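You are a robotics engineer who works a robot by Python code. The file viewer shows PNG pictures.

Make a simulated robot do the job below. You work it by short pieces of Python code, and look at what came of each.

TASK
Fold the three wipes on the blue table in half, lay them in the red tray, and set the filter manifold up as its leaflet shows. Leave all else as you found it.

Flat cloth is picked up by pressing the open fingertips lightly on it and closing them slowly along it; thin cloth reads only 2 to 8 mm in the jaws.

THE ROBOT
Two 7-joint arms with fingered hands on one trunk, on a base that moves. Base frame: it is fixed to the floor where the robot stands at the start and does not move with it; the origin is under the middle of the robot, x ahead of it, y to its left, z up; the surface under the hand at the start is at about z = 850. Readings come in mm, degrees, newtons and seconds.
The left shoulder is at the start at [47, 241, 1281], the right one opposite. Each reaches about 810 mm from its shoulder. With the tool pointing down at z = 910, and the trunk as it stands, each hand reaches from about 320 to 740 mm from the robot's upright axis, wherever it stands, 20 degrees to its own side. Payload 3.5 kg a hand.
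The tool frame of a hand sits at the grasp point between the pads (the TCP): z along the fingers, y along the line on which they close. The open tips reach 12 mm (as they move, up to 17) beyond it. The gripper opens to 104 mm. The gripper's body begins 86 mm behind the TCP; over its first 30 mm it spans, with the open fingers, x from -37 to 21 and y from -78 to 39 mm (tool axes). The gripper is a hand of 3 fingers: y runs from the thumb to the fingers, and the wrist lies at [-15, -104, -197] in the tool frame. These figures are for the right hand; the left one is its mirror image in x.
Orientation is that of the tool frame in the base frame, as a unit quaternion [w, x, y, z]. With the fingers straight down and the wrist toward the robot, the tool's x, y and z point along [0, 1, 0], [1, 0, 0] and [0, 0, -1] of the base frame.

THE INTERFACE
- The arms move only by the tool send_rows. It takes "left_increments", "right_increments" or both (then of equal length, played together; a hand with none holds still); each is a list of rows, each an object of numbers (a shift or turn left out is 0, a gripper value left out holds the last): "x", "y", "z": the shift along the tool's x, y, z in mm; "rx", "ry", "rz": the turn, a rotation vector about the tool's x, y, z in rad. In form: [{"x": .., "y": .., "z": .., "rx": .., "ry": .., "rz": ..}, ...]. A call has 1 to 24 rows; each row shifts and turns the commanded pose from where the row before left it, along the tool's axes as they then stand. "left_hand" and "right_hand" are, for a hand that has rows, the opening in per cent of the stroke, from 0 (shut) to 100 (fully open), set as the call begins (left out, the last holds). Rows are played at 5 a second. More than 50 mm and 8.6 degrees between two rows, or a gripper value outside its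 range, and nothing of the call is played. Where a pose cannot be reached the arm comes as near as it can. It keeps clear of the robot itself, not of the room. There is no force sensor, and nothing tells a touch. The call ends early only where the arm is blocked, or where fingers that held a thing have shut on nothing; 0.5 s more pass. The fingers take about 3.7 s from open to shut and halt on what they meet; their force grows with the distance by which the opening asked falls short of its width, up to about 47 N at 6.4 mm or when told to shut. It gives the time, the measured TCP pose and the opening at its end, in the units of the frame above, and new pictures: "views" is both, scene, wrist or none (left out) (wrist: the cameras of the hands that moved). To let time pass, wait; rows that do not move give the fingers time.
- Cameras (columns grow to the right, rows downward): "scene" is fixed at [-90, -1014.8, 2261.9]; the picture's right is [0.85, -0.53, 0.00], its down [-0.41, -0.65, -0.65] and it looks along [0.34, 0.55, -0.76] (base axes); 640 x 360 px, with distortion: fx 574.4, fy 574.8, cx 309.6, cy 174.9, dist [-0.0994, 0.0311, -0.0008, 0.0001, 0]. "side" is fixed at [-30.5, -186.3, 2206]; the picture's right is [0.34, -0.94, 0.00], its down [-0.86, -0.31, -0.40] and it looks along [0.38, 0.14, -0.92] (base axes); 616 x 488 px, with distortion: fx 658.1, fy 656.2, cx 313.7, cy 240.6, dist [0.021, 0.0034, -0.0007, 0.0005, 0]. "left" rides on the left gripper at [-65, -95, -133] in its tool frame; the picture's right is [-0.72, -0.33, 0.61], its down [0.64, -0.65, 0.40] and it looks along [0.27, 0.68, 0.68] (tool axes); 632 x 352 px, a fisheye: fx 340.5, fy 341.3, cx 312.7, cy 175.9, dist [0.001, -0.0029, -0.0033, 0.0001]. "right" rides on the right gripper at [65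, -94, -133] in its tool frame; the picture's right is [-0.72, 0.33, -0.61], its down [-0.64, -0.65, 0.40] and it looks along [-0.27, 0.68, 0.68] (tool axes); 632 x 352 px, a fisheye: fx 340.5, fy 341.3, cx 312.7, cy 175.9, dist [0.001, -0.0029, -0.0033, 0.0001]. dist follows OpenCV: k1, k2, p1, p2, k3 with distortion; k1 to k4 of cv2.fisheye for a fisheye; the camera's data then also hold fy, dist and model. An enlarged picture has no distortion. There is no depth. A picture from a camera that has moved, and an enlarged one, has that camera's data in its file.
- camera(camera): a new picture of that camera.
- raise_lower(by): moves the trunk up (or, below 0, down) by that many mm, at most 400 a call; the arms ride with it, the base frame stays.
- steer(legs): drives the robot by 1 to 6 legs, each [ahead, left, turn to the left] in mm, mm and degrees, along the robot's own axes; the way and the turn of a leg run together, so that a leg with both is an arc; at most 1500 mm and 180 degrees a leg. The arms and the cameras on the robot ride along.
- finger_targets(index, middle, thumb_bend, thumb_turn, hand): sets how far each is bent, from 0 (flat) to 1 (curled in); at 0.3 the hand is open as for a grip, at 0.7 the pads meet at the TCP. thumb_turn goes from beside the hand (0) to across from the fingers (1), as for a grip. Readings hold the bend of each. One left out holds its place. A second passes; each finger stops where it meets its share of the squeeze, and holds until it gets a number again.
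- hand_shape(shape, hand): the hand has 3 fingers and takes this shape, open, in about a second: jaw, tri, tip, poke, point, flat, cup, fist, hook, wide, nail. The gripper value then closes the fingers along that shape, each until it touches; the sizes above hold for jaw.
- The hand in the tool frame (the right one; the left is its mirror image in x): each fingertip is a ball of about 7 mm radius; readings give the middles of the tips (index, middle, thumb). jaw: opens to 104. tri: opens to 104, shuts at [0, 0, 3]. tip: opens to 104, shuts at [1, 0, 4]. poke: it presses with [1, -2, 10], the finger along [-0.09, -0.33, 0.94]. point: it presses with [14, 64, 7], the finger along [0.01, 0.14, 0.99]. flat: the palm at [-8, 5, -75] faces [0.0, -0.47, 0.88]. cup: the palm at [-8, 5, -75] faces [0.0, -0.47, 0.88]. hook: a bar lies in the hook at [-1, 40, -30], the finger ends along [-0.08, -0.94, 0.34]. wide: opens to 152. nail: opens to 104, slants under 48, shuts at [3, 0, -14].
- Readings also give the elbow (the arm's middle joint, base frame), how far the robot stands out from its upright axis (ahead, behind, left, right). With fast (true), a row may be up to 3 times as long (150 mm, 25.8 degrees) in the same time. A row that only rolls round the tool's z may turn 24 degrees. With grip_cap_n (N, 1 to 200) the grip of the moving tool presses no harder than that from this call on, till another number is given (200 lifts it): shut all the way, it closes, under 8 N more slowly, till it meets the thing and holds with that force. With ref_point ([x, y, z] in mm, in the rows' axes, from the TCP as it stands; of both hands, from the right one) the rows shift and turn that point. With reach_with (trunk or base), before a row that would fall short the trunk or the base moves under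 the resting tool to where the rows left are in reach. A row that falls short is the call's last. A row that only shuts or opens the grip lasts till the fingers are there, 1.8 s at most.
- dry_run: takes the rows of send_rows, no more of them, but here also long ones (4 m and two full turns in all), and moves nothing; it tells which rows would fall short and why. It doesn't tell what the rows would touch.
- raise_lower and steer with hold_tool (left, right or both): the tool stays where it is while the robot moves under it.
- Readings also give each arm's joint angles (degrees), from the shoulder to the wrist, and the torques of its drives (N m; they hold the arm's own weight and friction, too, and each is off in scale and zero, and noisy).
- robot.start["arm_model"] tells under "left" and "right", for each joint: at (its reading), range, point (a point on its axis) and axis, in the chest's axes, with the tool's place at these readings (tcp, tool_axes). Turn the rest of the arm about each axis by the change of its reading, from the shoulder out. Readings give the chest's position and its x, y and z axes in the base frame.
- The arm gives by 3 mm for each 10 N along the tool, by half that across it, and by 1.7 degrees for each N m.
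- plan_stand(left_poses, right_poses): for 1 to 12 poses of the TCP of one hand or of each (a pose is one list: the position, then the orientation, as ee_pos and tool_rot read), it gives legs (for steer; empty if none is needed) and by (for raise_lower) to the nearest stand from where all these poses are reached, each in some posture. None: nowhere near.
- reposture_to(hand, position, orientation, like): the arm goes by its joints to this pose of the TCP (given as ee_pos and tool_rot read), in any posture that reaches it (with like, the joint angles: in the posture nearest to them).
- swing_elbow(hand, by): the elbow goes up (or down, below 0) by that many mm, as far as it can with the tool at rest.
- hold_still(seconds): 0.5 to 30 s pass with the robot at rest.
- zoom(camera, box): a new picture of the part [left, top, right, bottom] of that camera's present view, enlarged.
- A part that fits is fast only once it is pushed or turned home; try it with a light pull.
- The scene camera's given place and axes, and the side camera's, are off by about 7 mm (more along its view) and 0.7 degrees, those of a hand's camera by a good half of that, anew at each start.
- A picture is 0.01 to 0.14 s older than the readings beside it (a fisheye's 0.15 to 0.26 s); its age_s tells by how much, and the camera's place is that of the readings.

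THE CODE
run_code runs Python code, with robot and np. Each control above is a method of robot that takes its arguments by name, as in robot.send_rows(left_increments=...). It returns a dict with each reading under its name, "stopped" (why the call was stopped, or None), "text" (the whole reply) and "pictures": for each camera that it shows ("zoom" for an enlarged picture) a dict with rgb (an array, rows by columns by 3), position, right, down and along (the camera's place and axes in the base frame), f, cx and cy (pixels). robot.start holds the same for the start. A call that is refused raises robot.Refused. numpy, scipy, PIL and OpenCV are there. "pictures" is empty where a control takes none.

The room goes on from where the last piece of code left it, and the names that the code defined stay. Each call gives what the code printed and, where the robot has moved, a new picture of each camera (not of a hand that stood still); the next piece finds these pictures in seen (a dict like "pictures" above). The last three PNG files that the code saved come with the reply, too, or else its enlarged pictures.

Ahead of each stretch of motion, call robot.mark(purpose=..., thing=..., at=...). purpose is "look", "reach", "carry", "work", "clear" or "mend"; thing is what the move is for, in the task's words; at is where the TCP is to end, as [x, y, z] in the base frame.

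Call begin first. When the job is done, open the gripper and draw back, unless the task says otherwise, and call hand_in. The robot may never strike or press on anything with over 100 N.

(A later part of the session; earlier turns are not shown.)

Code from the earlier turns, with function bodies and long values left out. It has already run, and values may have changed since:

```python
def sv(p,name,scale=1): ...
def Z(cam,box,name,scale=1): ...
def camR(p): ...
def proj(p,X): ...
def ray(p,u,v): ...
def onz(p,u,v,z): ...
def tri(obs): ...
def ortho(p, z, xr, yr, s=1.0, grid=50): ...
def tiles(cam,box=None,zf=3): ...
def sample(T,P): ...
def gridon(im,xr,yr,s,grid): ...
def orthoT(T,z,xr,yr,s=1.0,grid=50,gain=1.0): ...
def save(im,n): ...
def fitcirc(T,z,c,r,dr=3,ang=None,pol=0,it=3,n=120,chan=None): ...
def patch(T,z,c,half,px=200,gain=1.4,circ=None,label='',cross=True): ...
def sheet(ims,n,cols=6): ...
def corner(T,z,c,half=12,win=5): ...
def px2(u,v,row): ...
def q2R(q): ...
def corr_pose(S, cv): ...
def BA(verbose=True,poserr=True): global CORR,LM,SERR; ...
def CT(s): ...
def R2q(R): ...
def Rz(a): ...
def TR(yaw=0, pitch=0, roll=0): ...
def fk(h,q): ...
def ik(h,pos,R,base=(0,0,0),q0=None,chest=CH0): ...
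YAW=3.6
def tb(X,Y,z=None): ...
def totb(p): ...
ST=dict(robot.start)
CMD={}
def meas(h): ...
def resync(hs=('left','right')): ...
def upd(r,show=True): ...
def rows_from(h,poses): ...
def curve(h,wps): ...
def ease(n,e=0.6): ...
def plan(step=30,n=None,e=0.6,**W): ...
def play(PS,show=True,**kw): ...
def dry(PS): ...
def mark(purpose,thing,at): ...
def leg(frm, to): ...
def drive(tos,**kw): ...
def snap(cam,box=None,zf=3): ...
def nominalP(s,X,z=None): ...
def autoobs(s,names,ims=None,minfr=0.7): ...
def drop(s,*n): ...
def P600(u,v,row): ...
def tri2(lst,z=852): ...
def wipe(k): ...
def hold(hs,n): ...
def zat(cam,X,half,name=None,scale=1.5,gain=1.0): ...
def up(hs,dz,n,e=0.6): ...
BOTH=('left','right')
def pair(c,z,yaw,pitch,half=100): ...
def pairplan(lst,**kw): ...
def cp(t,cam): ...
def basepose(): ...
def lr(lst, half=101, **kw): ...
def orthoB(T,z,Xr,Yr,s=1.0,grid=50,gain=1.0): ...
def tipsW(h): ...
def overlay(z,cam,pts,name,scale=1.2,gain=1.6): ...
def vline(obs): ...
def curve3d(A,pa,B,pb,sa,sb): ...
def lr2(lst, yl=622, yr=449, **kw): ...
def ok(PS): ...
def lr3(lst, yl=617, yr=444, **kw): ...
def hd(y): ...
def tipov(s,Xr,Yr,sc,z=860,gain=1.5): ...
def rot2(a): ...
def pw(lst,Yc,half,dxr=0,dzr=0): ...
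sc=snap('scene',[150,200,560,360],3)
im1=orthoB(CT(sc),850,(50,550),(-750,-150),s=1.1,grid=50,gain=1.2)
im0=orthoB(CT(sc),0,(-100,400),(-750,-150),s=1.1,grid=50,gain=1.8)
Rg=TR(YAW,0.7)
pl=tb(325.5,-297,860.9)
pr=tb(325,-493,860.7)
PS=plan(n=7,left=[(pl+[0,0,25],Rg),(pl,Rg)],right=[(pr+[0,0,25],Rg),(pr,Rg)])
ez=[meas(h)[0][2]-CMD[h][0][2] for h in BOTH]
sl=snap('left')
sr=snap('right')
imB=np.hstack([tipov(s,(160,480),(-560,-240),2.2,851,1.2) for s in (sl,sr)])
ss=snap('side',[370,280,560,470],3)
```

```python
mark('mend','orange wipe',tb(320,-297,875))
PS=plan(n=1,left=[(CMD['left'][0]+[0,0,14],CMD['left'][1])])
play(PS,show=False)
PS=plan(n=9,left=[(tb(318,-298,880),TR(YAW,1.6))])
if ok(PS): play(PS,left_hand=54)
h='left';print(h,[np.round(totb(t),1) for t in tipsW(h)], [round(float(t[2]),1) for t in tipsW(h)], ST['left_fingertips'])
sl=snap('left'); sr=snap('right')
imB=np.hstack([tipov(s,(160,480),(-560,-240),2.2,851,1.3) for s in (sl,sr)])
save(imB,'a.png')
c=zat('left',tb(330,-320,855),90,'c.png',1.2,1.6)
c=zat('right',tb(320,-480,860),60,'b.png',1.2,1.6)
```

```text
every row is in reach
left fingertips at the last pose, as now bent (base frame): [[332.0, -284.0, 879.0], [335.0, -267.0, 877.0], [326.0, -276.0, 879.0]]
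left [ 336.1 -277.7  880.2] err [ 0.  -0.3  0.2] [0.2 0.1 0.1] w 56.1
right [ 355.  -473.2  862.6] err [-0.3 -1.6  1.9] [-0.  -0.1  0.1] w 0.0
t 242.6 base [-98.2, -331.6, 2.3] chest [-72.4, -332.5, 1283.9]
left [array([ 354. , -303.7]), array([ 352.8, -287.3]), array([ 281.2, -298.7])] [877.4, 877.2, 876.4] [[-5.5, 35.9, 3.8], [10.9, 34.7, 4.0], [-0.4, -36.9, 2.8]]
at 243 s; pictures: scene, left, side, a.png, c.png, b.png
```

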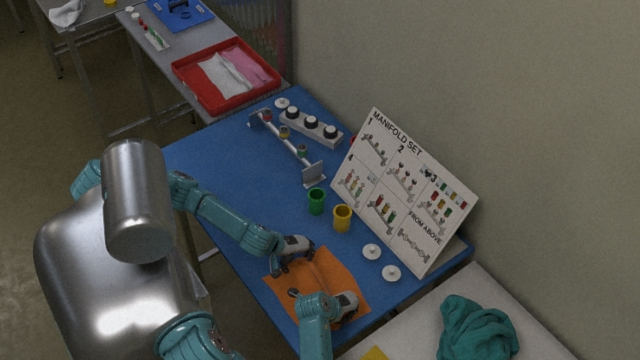

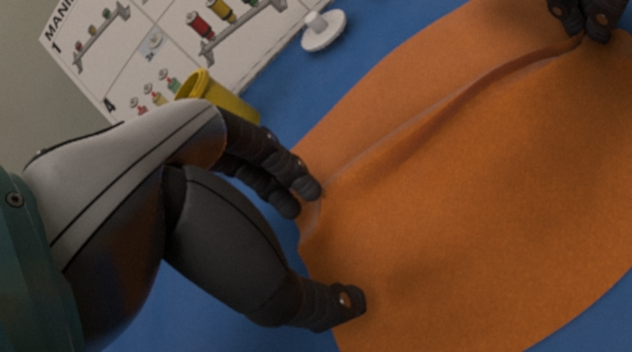

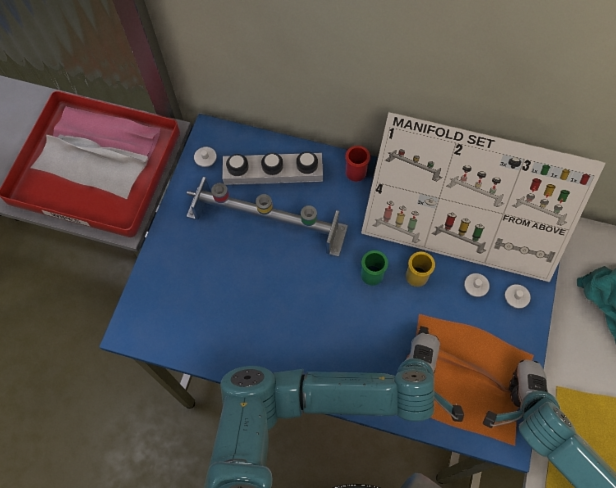

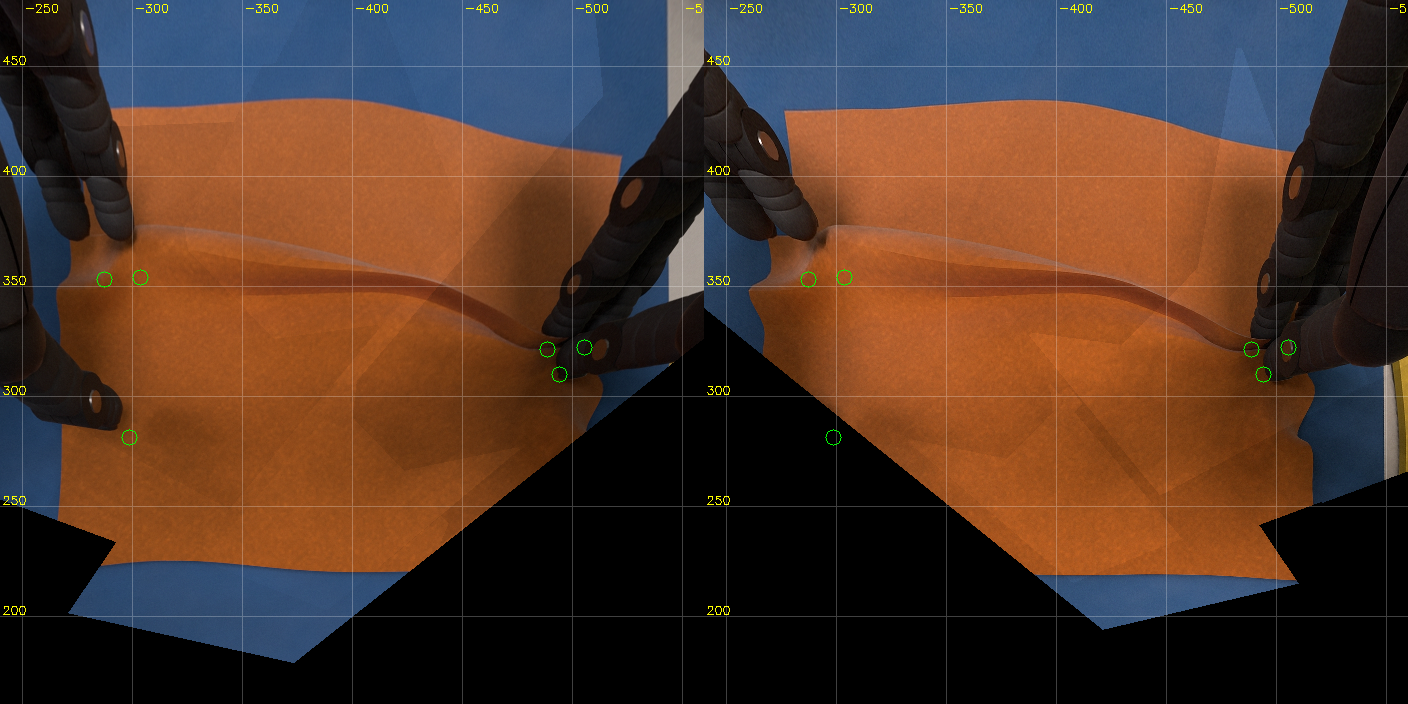

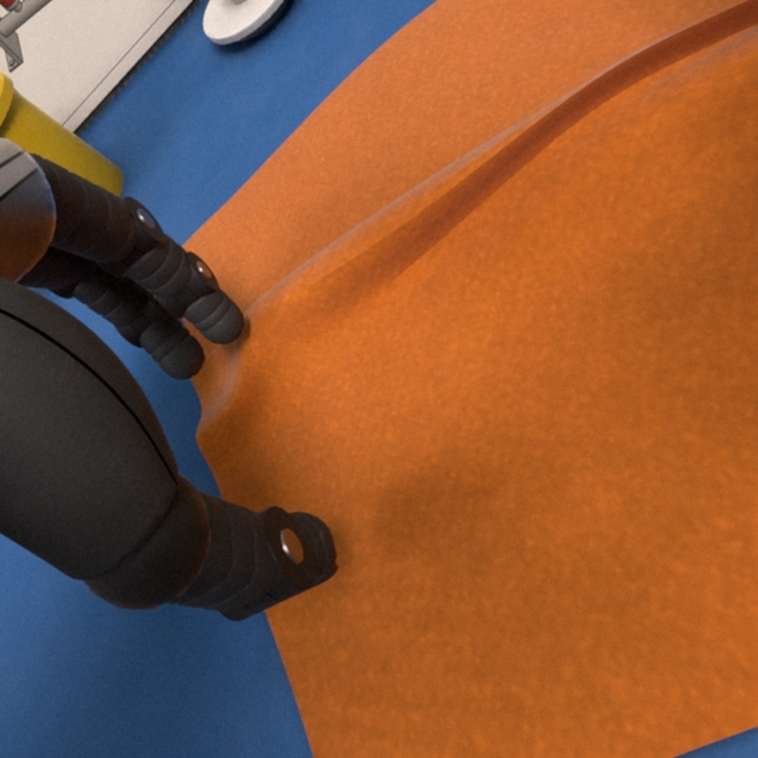

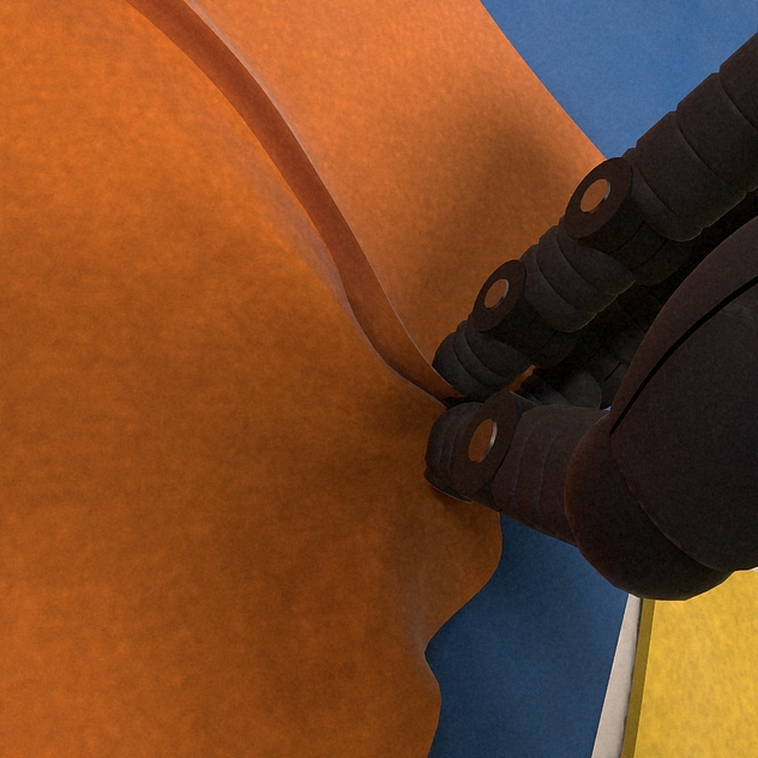

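```python
th=np.array([-0.4,-36.9,2.8])
def thumbpose(X,Y,z,p):
    R=TR(YAW,p); return (tb(X,Y,z)-R@th,R)
mark('mend','orange wipe',thumbpose(270,-298,857,12)[0])
PS=plan(n=5,left=[thumbpose(295,-298,880,9),thumbpose(311,-298,868,12),thumbpose(312,-298,857.0,12)])
if ok(PS): play(PS)
h='left';print(h,[np.round(totb(t),1) for t in tipsW(h)], [round(float(t[2]),1) for t in tipsW(h)])
PS=plan(n=6,e=0.3,left=[thumbpose(271,-298,857.0,12)])
if ok(PS): play(PS)
h='left';print(h,[np.round(totb(t),1) for t in tipsW(h)], [round(float(t[2]),1) for t in tipsW(h)])
sl=snap('left'); sr=snap('right')
imB=np.hstack([tipov(s,(160,480),(-560,-240),2.2,851,1.3) for s in (sl,sr)])
save(imB,'a.png')
ss=snap('side',[370,280,560,470],3)
save(tipov(ss,(160,480),(-560,-240),2.2,851,1.2),'b.png')
```

```text
every row is in reach
left fingertips at the last pose, as now bent (base frame): [[401.0, -279.0, 871.0], [400.0, -262.0, 871.0], [330.0, -277.0, 857.0]]
left [ 365.8 -275.7  870.1] err [ 0.3 -0.5  2.7] [ 0.  -0.1  0.1] w 56.1
right [ 354.8 -473.3  862.7] err [-0.5 -1.7  2. ] [-0.  -0.1  0.1] w 0.0
t 244.0 base [-98.2, -331.6, 2.3] chest [-73.0, -332.4, 1283.2]
left [array([ 383.7, -303.6]), array([ 382.5, -287.2]), array([ 313.7, -297.2])] [873.9, 873.5, 859.5]
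every row is in reach
left fingertips at the last pose, as now bent (base frame): [[360.0, -281.0, 871.0], [359.0, -265.0, 871.0], [290.0, -279.0, 857.0]]
left [ 327.9 -278.6  870.1] err [ 3.3 -0.8  2.7] [-0.2 -0.4  0. ] w 55.4
right [ 355.1 -473.3  862.6] err [-0.2 -1.7  1.9] [-0.  -0.1  0.1] w 0.0
t 245.5 base [-98.2, -331.6, 2.3] chest [-72.2, -332.5, 1283.1]
left [array([ 345.6, -304.1]), array([ 344.5, -287.7]), array([ 276.3, -298.9])] [874.1, 873.6, 859.4]
at 246 s; pictures: scene, left, side, a.png, b.png
```

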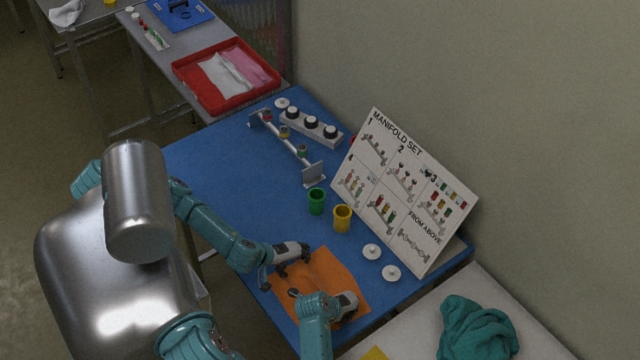

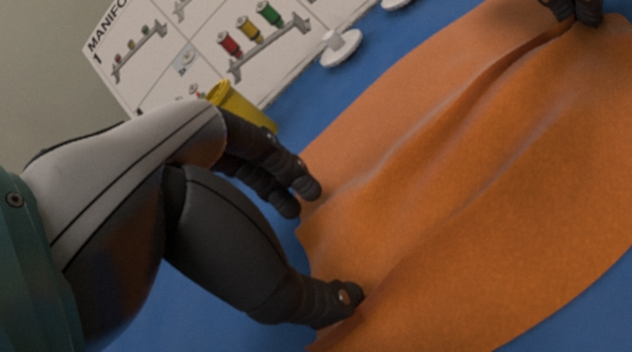

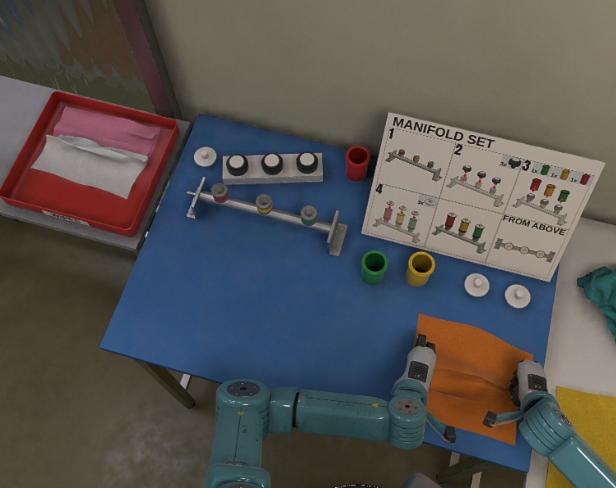

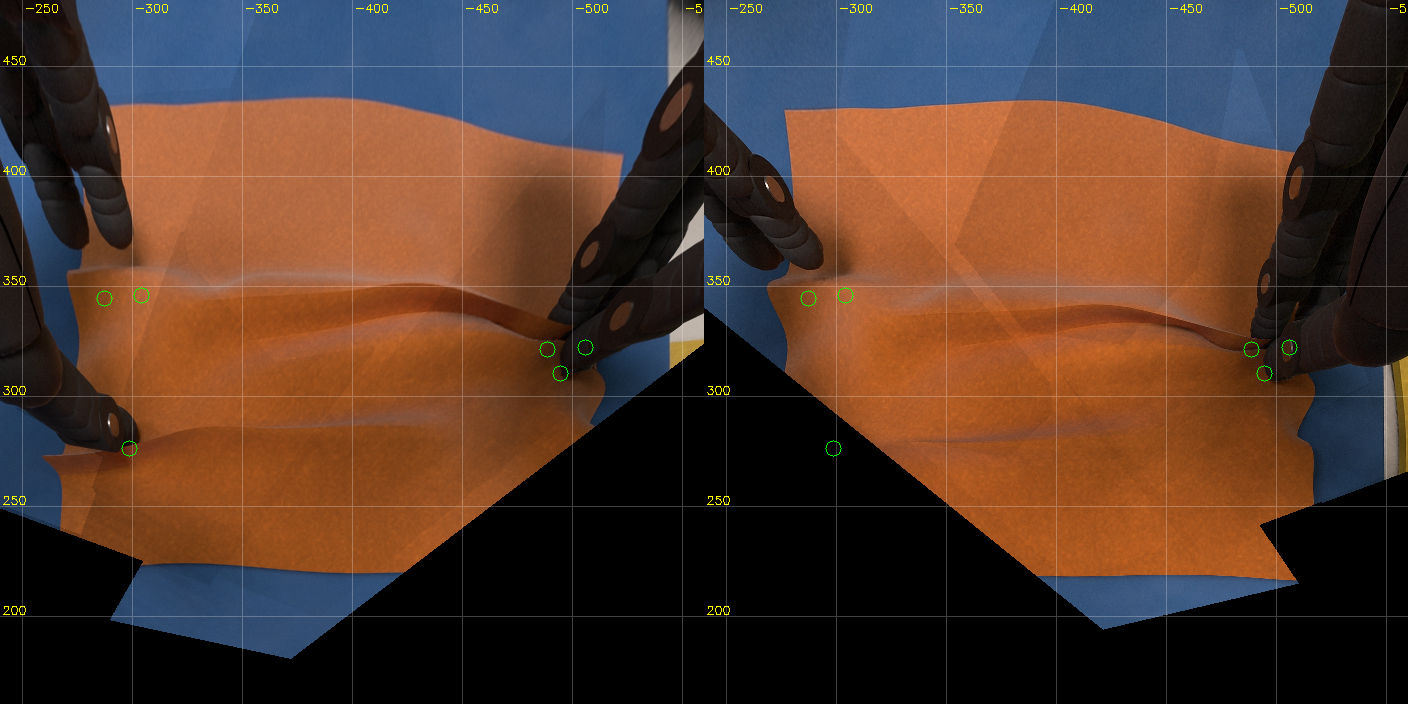

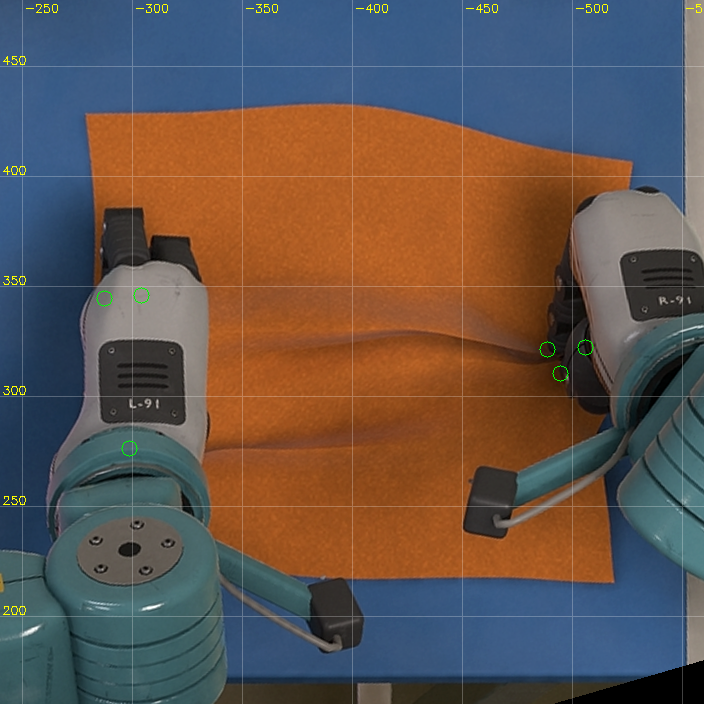

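```python
mark('mend','orange wipe',tb(319.5,-299,861))
PS=plan(n=4,left=[thumbpose(274,-298,868,11),thumbpose(284,-299,870,1.6)])
if ok(PS): play(PS)
h='left';print(h,[np.round(totb(t),1) for t in tipsW(h)], [round(float(t[2]),1) for t in tipsW(h)])
sl=snap('left'); sr=snap('right')
imB=np.hstack([tipov(s,(160,480),(-560,-240),2.2,851,1.3) for s in (sl,sr)])
save(imB,'a.png')
c=zat('left',tb(300,-320,855),90,'c.png',1.2,1.6)
```

```text
every row is in reach
left fingertips at the last pose, as now bent (base frame): [[375.0, -282.0, 871.0], [374.0, -265.0, 871.0], [304.0, -280.0, 870.0]]
left [ 339.7 -278.7  874.6] err [ 0.8 -0.8  0.8] [0.1 0.1 0. ] w 57.4
right [ 355.1 -473.3  862.6] err [-0.2 -1.7  1.9] [-0.  -0.1  0.1] w 0.0
t 246.8 base [-98.2, -331.6, 2.3] chest [-72.2, -332.5, 1283.6]
left [array([ 357.5, -304.9]), array([ 356.3, -288.5]), array([ 285.4, -299.6])] [871.7, 871.5, 871.2]
at 247 s; pictures: scene, left, side, a.png, c.png
```

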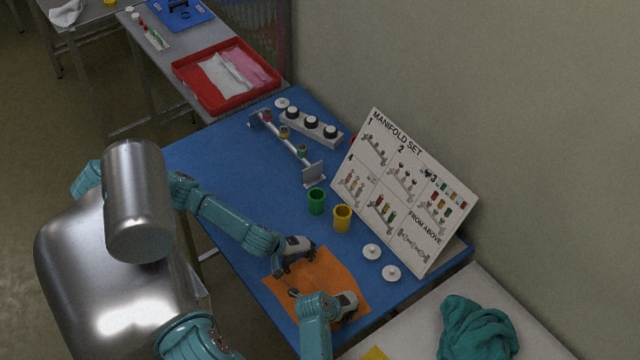

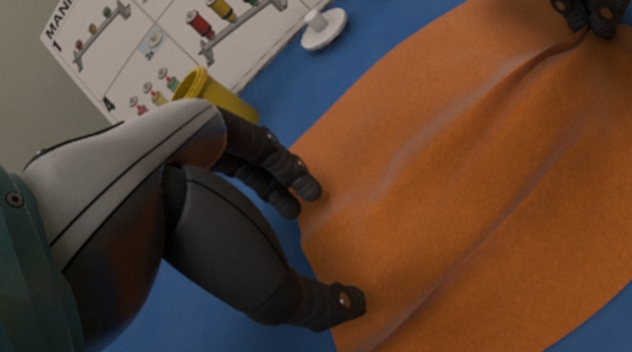

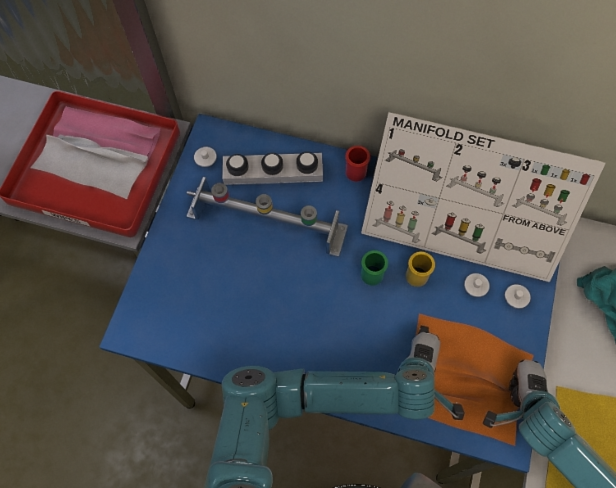

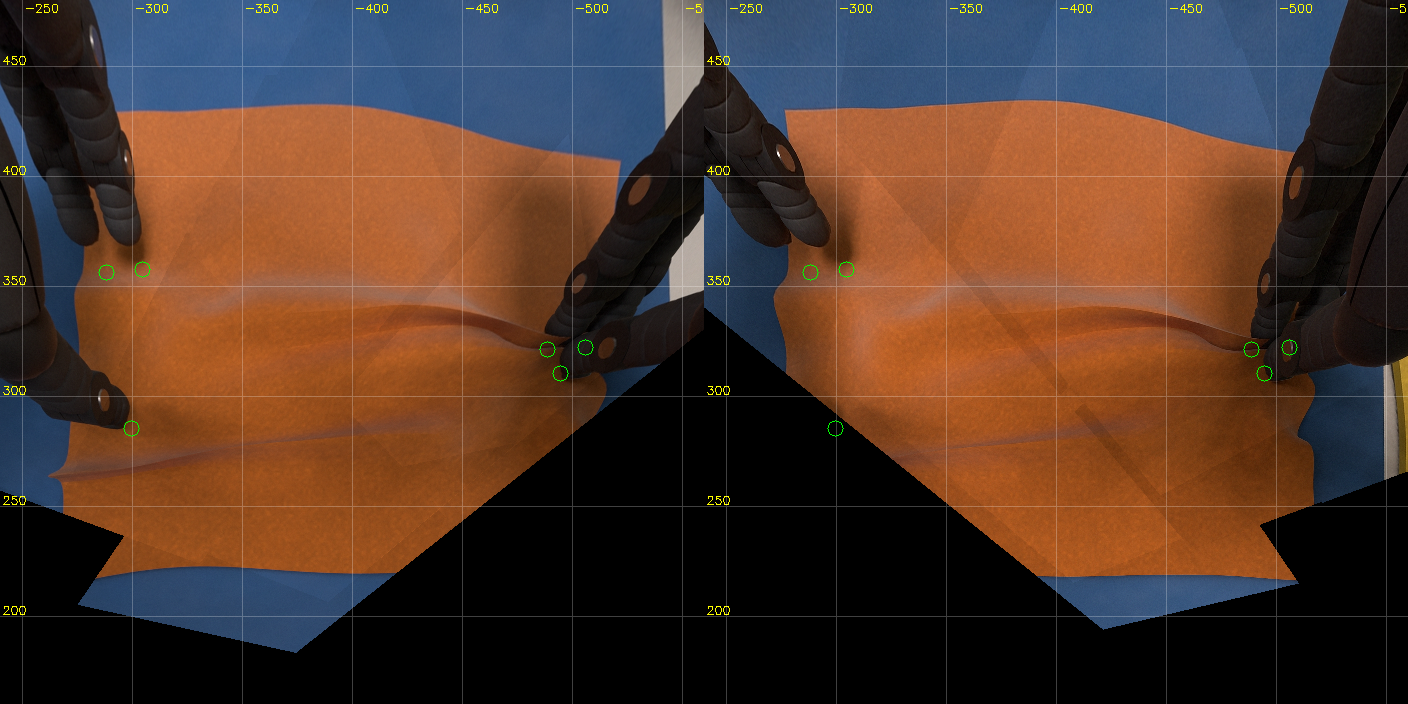

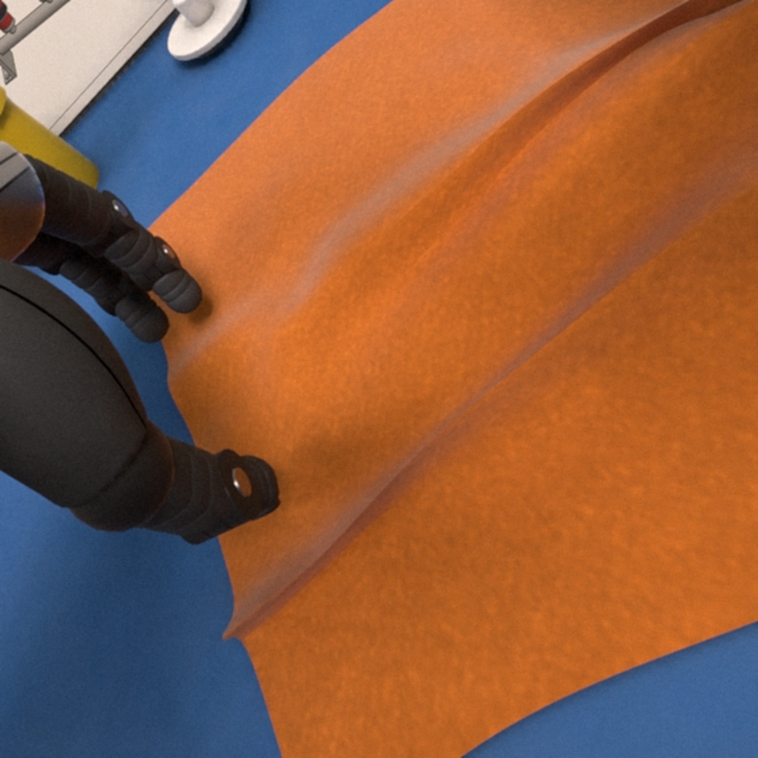

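```python
PS=plan(n=3,left=[thumbpose(279.5,-301,863,1.4),thumbpose(279.5,-301,857.0,1.4)])
if ok(PS): play(PS)
h='left';print(h,[np.round(totb(t),1) for t in tipsW(h)], [round(float(t[2]),1) for t in tipsW(h)])
play(hold(['left'],11),left_hand=0,grip_cap_n=25)
print(ST['left_fingertips'], ST['right_fingertips'])
h='left';print(h,[np.round(totb(t),1) for t in tipsW(h)], [round(float(t[2]),1) for t in tipsW(h)])
sl=snap('left'); sr=snap('right')
imB=np.hstack([tipov(s,(160,480),(-560,-240),2.2,851,1.3) for s in (sl,sr)])
save(imB,'a.png')
ss=snap('side',[370,280,560,470],3)
save(tipov(ss,(160,480),(-560,-240),2.2,851,1.2),'b.png')
c=zat('left',tb(310,-310,860),50,'c.png',1.0,1.7)
```

```text
every row is in reach
left fingertips at the last pose, as now bent (base frame): [[370.0, -284.0, 857.0], [369.0, -267.0, 858.0], [299.0, -282.0, 857.0]]
left [ 335.3 -280.4  863.3] err [ 0.7 -0.3  2.6] [-0.   0.1  0. ] w 57.4
right [ 354.9 -473.3  862.6] err [-0.4 -1.7  1.9] [-0.  -0.1  0.1] w 0.0
t 247.9 base [-98.2, -331.6, 2.3] chest [-72.7, -332.5, 1283.6]
left [array([ 353. , -306.4]), array([ 351.8, -290. ]), array([ 280. , -299.5])] [860.3, 860.1, 859.3]
left [ 334.8 -280.4  863.4] err [ 0.2 -0.3  2.7] [ 0.  -0.1  0. ] w 0.0
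right [ 354.8 -473.2  862.7] err [-0.5 -1.6  2. ] [-0.  -0.1  0.1] w 0.0
t 252.7 base [-98.2, -331.6, 2.3] chest [-72.9, -332.5, 1283.6]
[[-6.1, -2.9, 2.2], [9.6, -3.0, 2.1], [-1.0, -15.5, 2.0]] [[5.7, -3.4, 2.6], [-11.3, -2.5, 3.1], [0.1, -14.7, 1.7]]
left [array([ 313.7, -307. ]), array([ 313.6, -291.3]), array([ 301.1, -301.9])] [861.1, 861.2, 861.0]
at 253 s; pictures: scene, left, side, a.png, b.png, c.png
```

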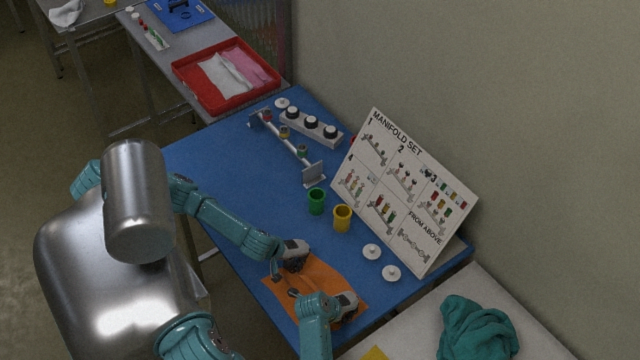

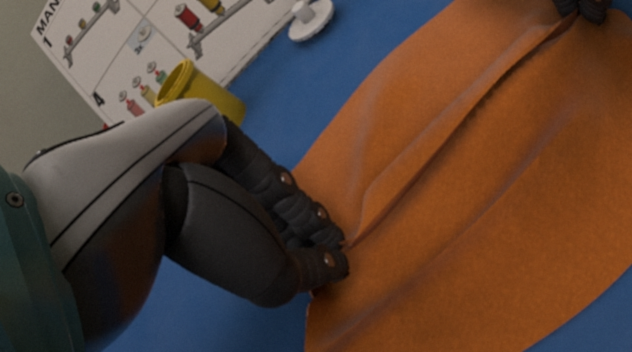

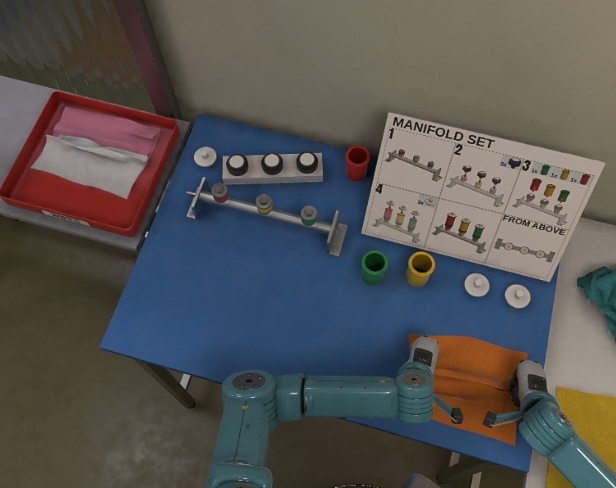

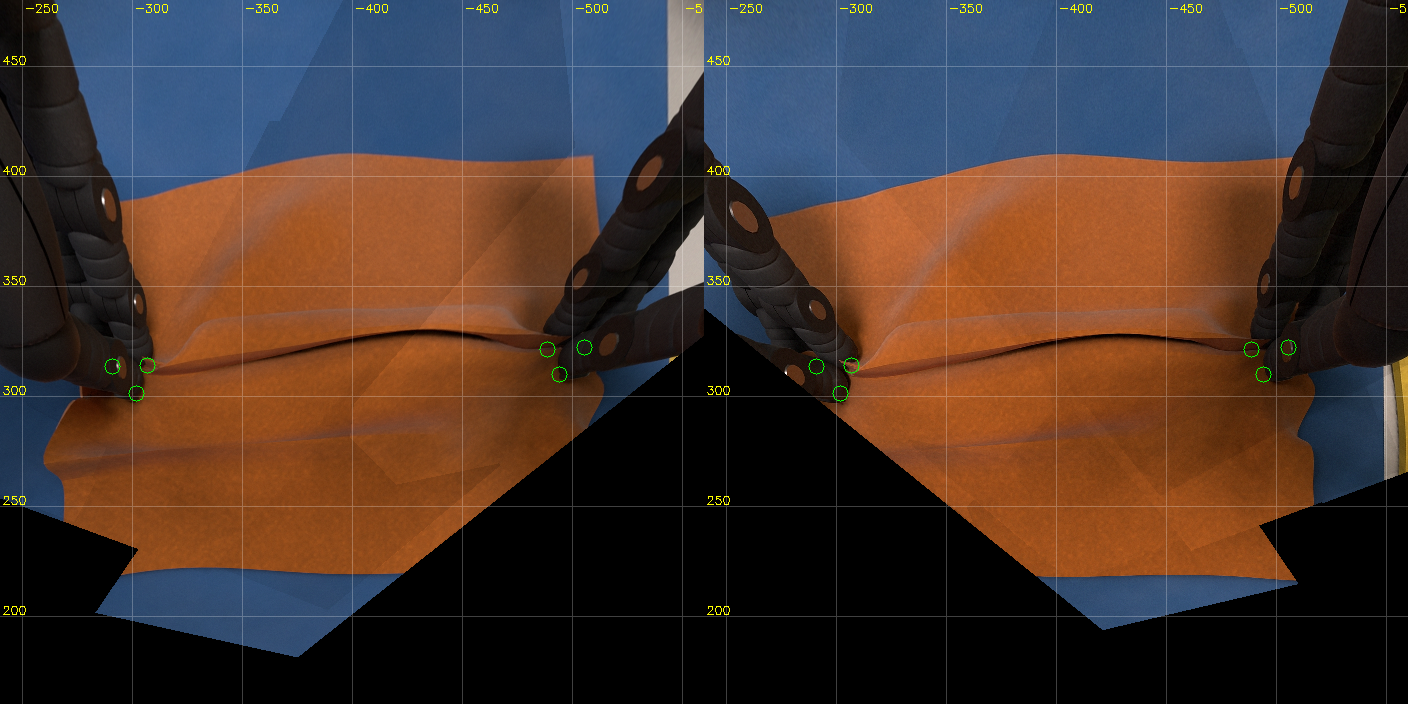

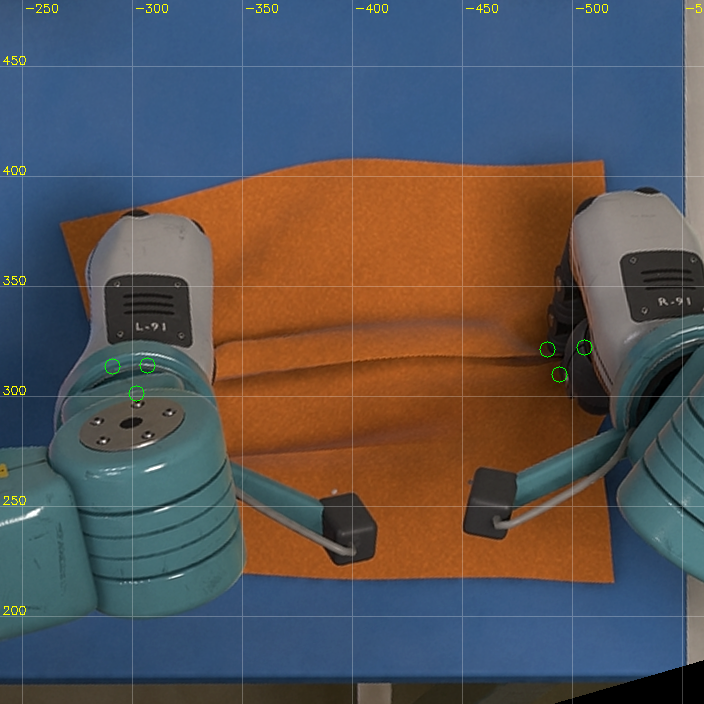

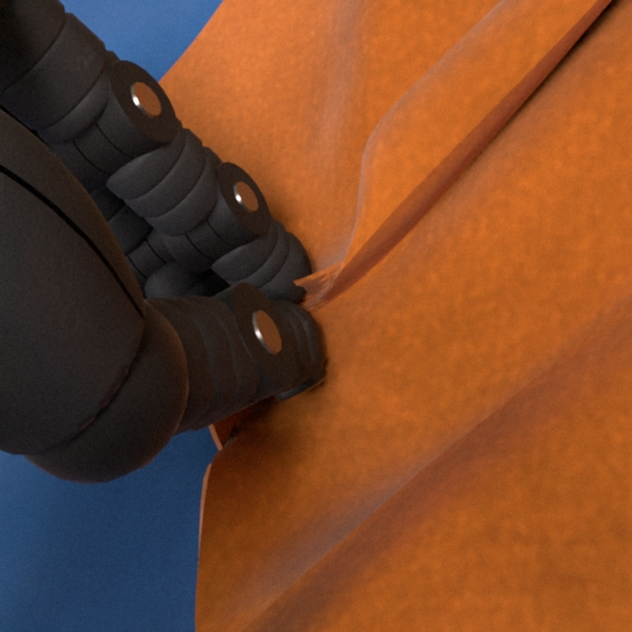

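```python
mark('work','orange wipe',tb(285,-250,995))
W=dict(left=[(tb(320,-301,903),TR(YAW,2))],right=[(tb(323,-493,903),TR(YAW,2))])
PS=plan(n=6,**W)
if ok(PS): play(PS)
print(ST['left_fingertips'], ST['right_fingertips'])
c=zat('left',tb(315,-350,890),110,'c.png',1.0,1.7)
c=zat('right',tb(315,-440,890),110,'b.png',1.0,1.7)
```

```text
every row is in reach
left fingertips at the last pose, as now bent (base frame): [[336.0, -286.0, 901.0], [335.0, -270.0, 901.0], [324.0, -282.0, 900.0]]
right fingertips at the last pose, as now bent (base frame): [[350.0, -466.0, 901.0], [351.0, -483.0, 900.0], [338.0, -473.0, 900.0]]
left [ 338.6 -280.3  902.7] err [ 0.3  0.  -0.3] [ 0.1 -0.3  0. ] w 0.0
right [ 353.7 -473.1  902.5] err [ 0.4 -1.4 -0.5] [-0.2  0.   0. ] w 0.0
t 254.3 base [-98.2, -331.6, 2.3] chest [-71.8, -332.3, 1284.0]
[[-6.1, -2.9, 2.2], [9.6, -3.0, 2.1], [-1.0, -15.5, 2.0]] [[5.7, -3.4, 2.6], [-11.3, -2.5, 3.1], [0.1, -14.7, 1.7]]
at 254 s; pictures: scene, right, left, side, c.png, b.png
```

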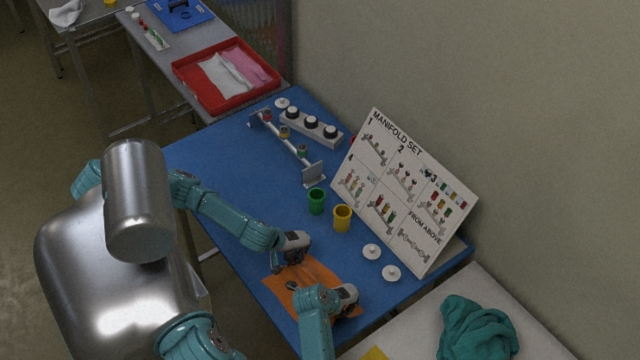

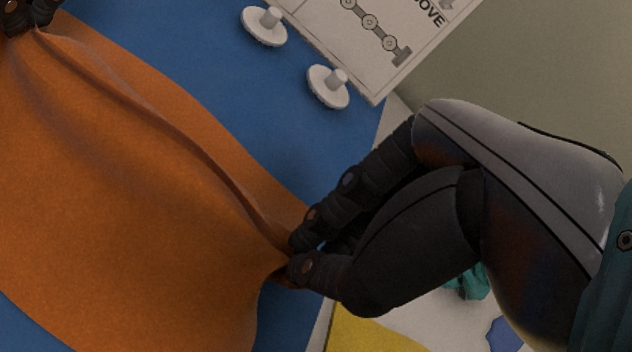

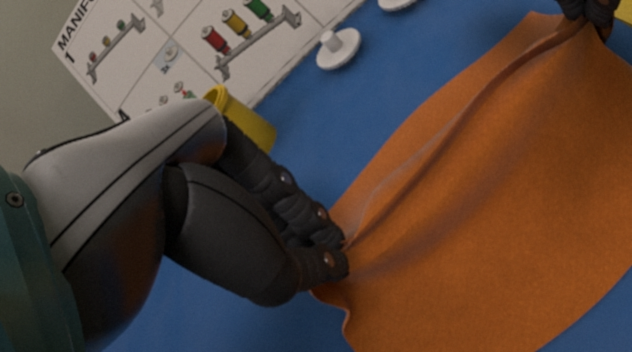

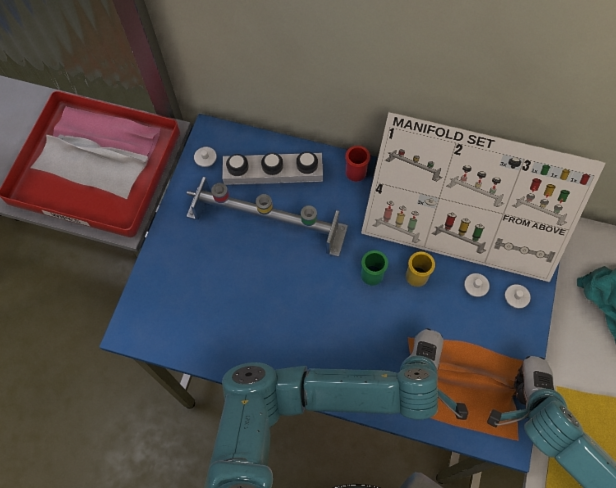

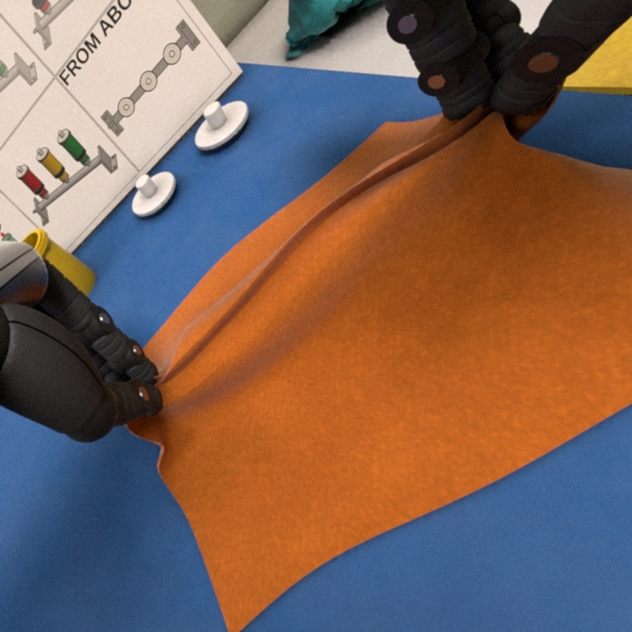

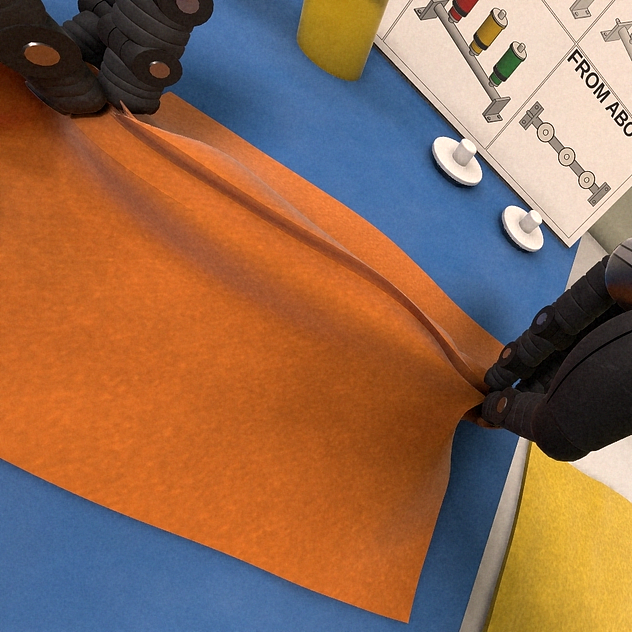

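```python
W=dict(left=[(tb(315,-292,962),TR(YAW,6)),(tb(283,-229,1002),TR(YAW,10))],right=[(tb(317,-484,962),TR(YAW,6)),(tb(283,-421,1002),TR(YAW,10))])
mark('work','orange wipe',W['left'][-1][0])
PS=plan(n=10,**W)
if ok(PS): play(PS)
print(ST['left_fingertips'], ST['right_fingertips'])
a=zat('scene',tb(290,-325,940),170,'a.png',1.3,1.5)
c=zat('left',tb(280,-325,930),160,'c.png',1.2,1.7)
c=zat('right',tb(280,-325,930),160,'b.png',1.2,1.7)
```

```text
every row is in reach
left fingertips at the last pose, as now bent (base frame): [[295.0, -217.0, 999.0], [294.0, -201.0, 1000.0], [283.0, -213.0, 997.0]]
right fingertips at the last pose, as now bent (base frame): [[306.0, -397.0, 999.0], [307.0, -414.0, 998.0], [294.0, -404.0, 997.0]]
left [ 297.  -210.6 1001.8] err [ 0.2  0.2 -0.2] [ 0.   0.3 -0.1] w 0.0
right [ 308.7 -403.4 1001.7] err [-0.2 -1.  -0.3] [0.2 0.3 0.2] w 0.0
t 256.8 base [-98.2, -331.6, 2.3] chest [-71.6, -332.4, 1283.5]
[[-6.1, -2.9, 2.2], [9.6, -3.0, 2.1], [-1.0, -15.5, 2.0]] [[5.7, -3.4, 2.6], [-11.3, -2.5, 3.1], [0.1, -14.7, 1.7]]
at 258 s; pictures: scene, right, left, side, a.png, c.png, b.png
```

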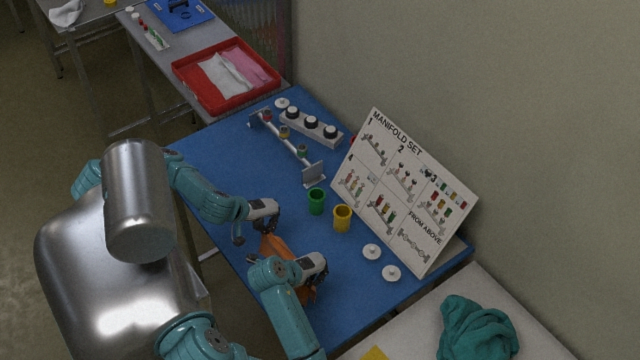

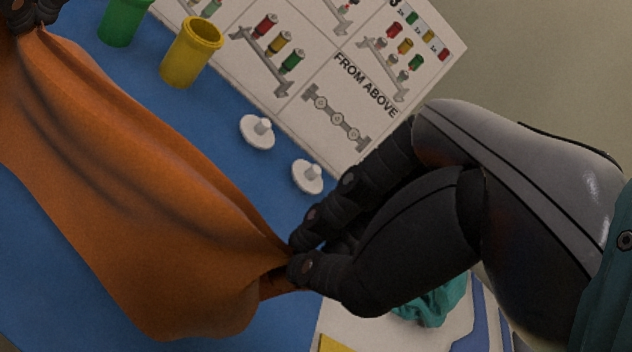

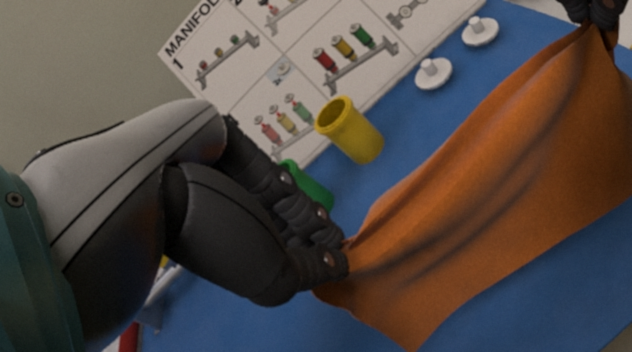

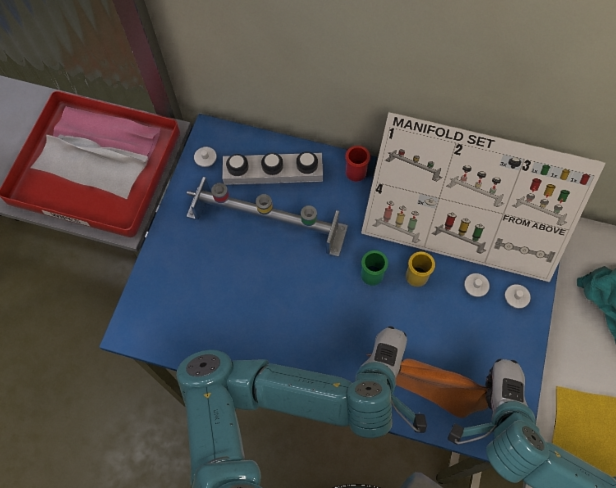

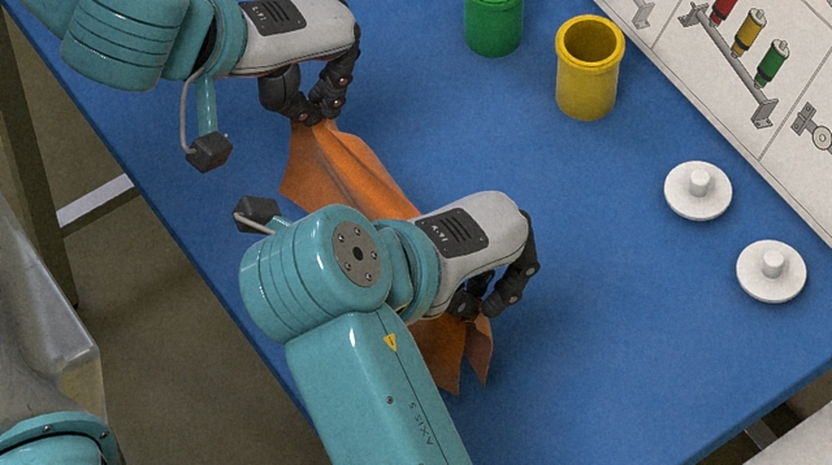

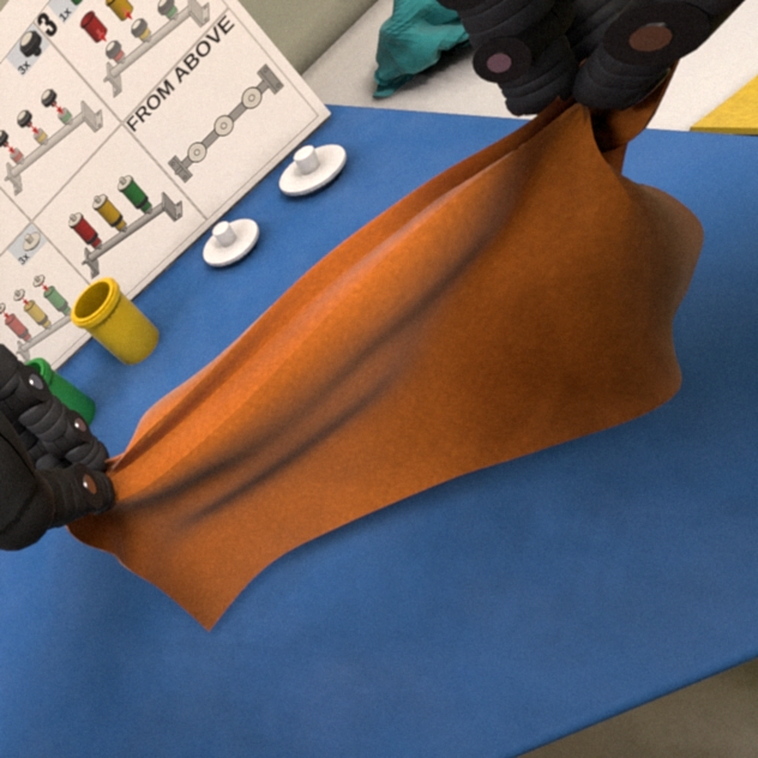

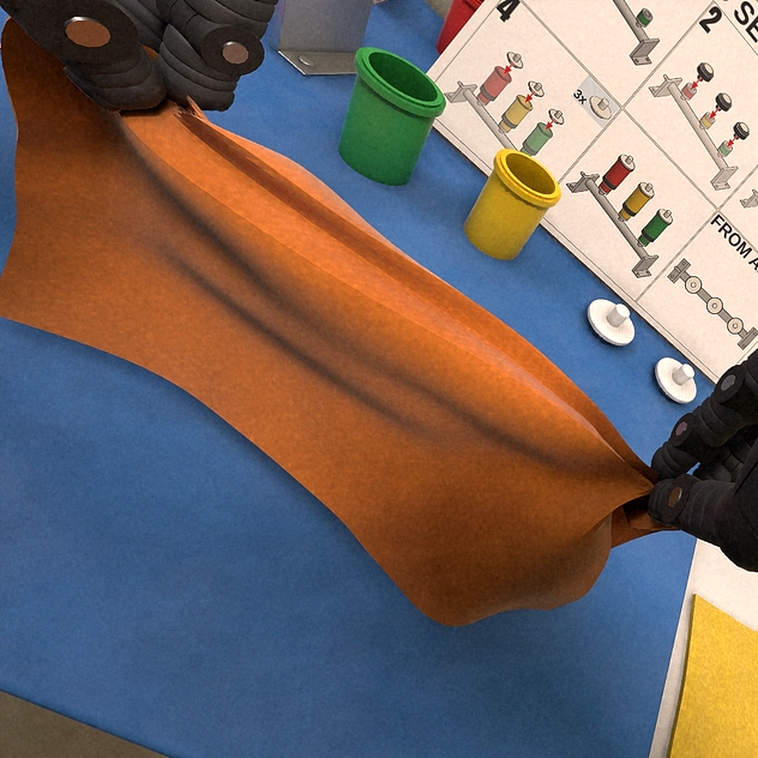

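```python
mark('carry','orange wipe',tb(555,636,877))
drive([(*tb(-115,190),YAW),(*tb(-95,380),YAW),(*tb(-8,538),YAW)])
for h in BOTH: print(h,np.round(totb(meas(h)[0]),1),meas(h)[0][2])
c=zat('left',tb(420,540,920),170,'c.png',1.2,1.6)
c=zat('right',tb(420,540,920),170,'b.png',1.2,1.6)
a=zat('scene',tb(400,540,940),170,'a.png',1.3,1.4)
```

```text
left [ 351.   661.3 1001.5] err [0. 0. 0.] [0. 0. 0.] w 0.0
right [ 366.9  469.  1002.2] err [0. 0. 0.] [0. 0. 0.] w 0.0
t 263.8 base [-41.4, 528.8, 3.7] chest [-15.3, 532.3, 1283.5]
left [391.8 638. ] 1001.5
right [395.6 445. ] 1002.2
at 266 s; pictures: scene, right, left, side, c.png, b.png, a.png
```

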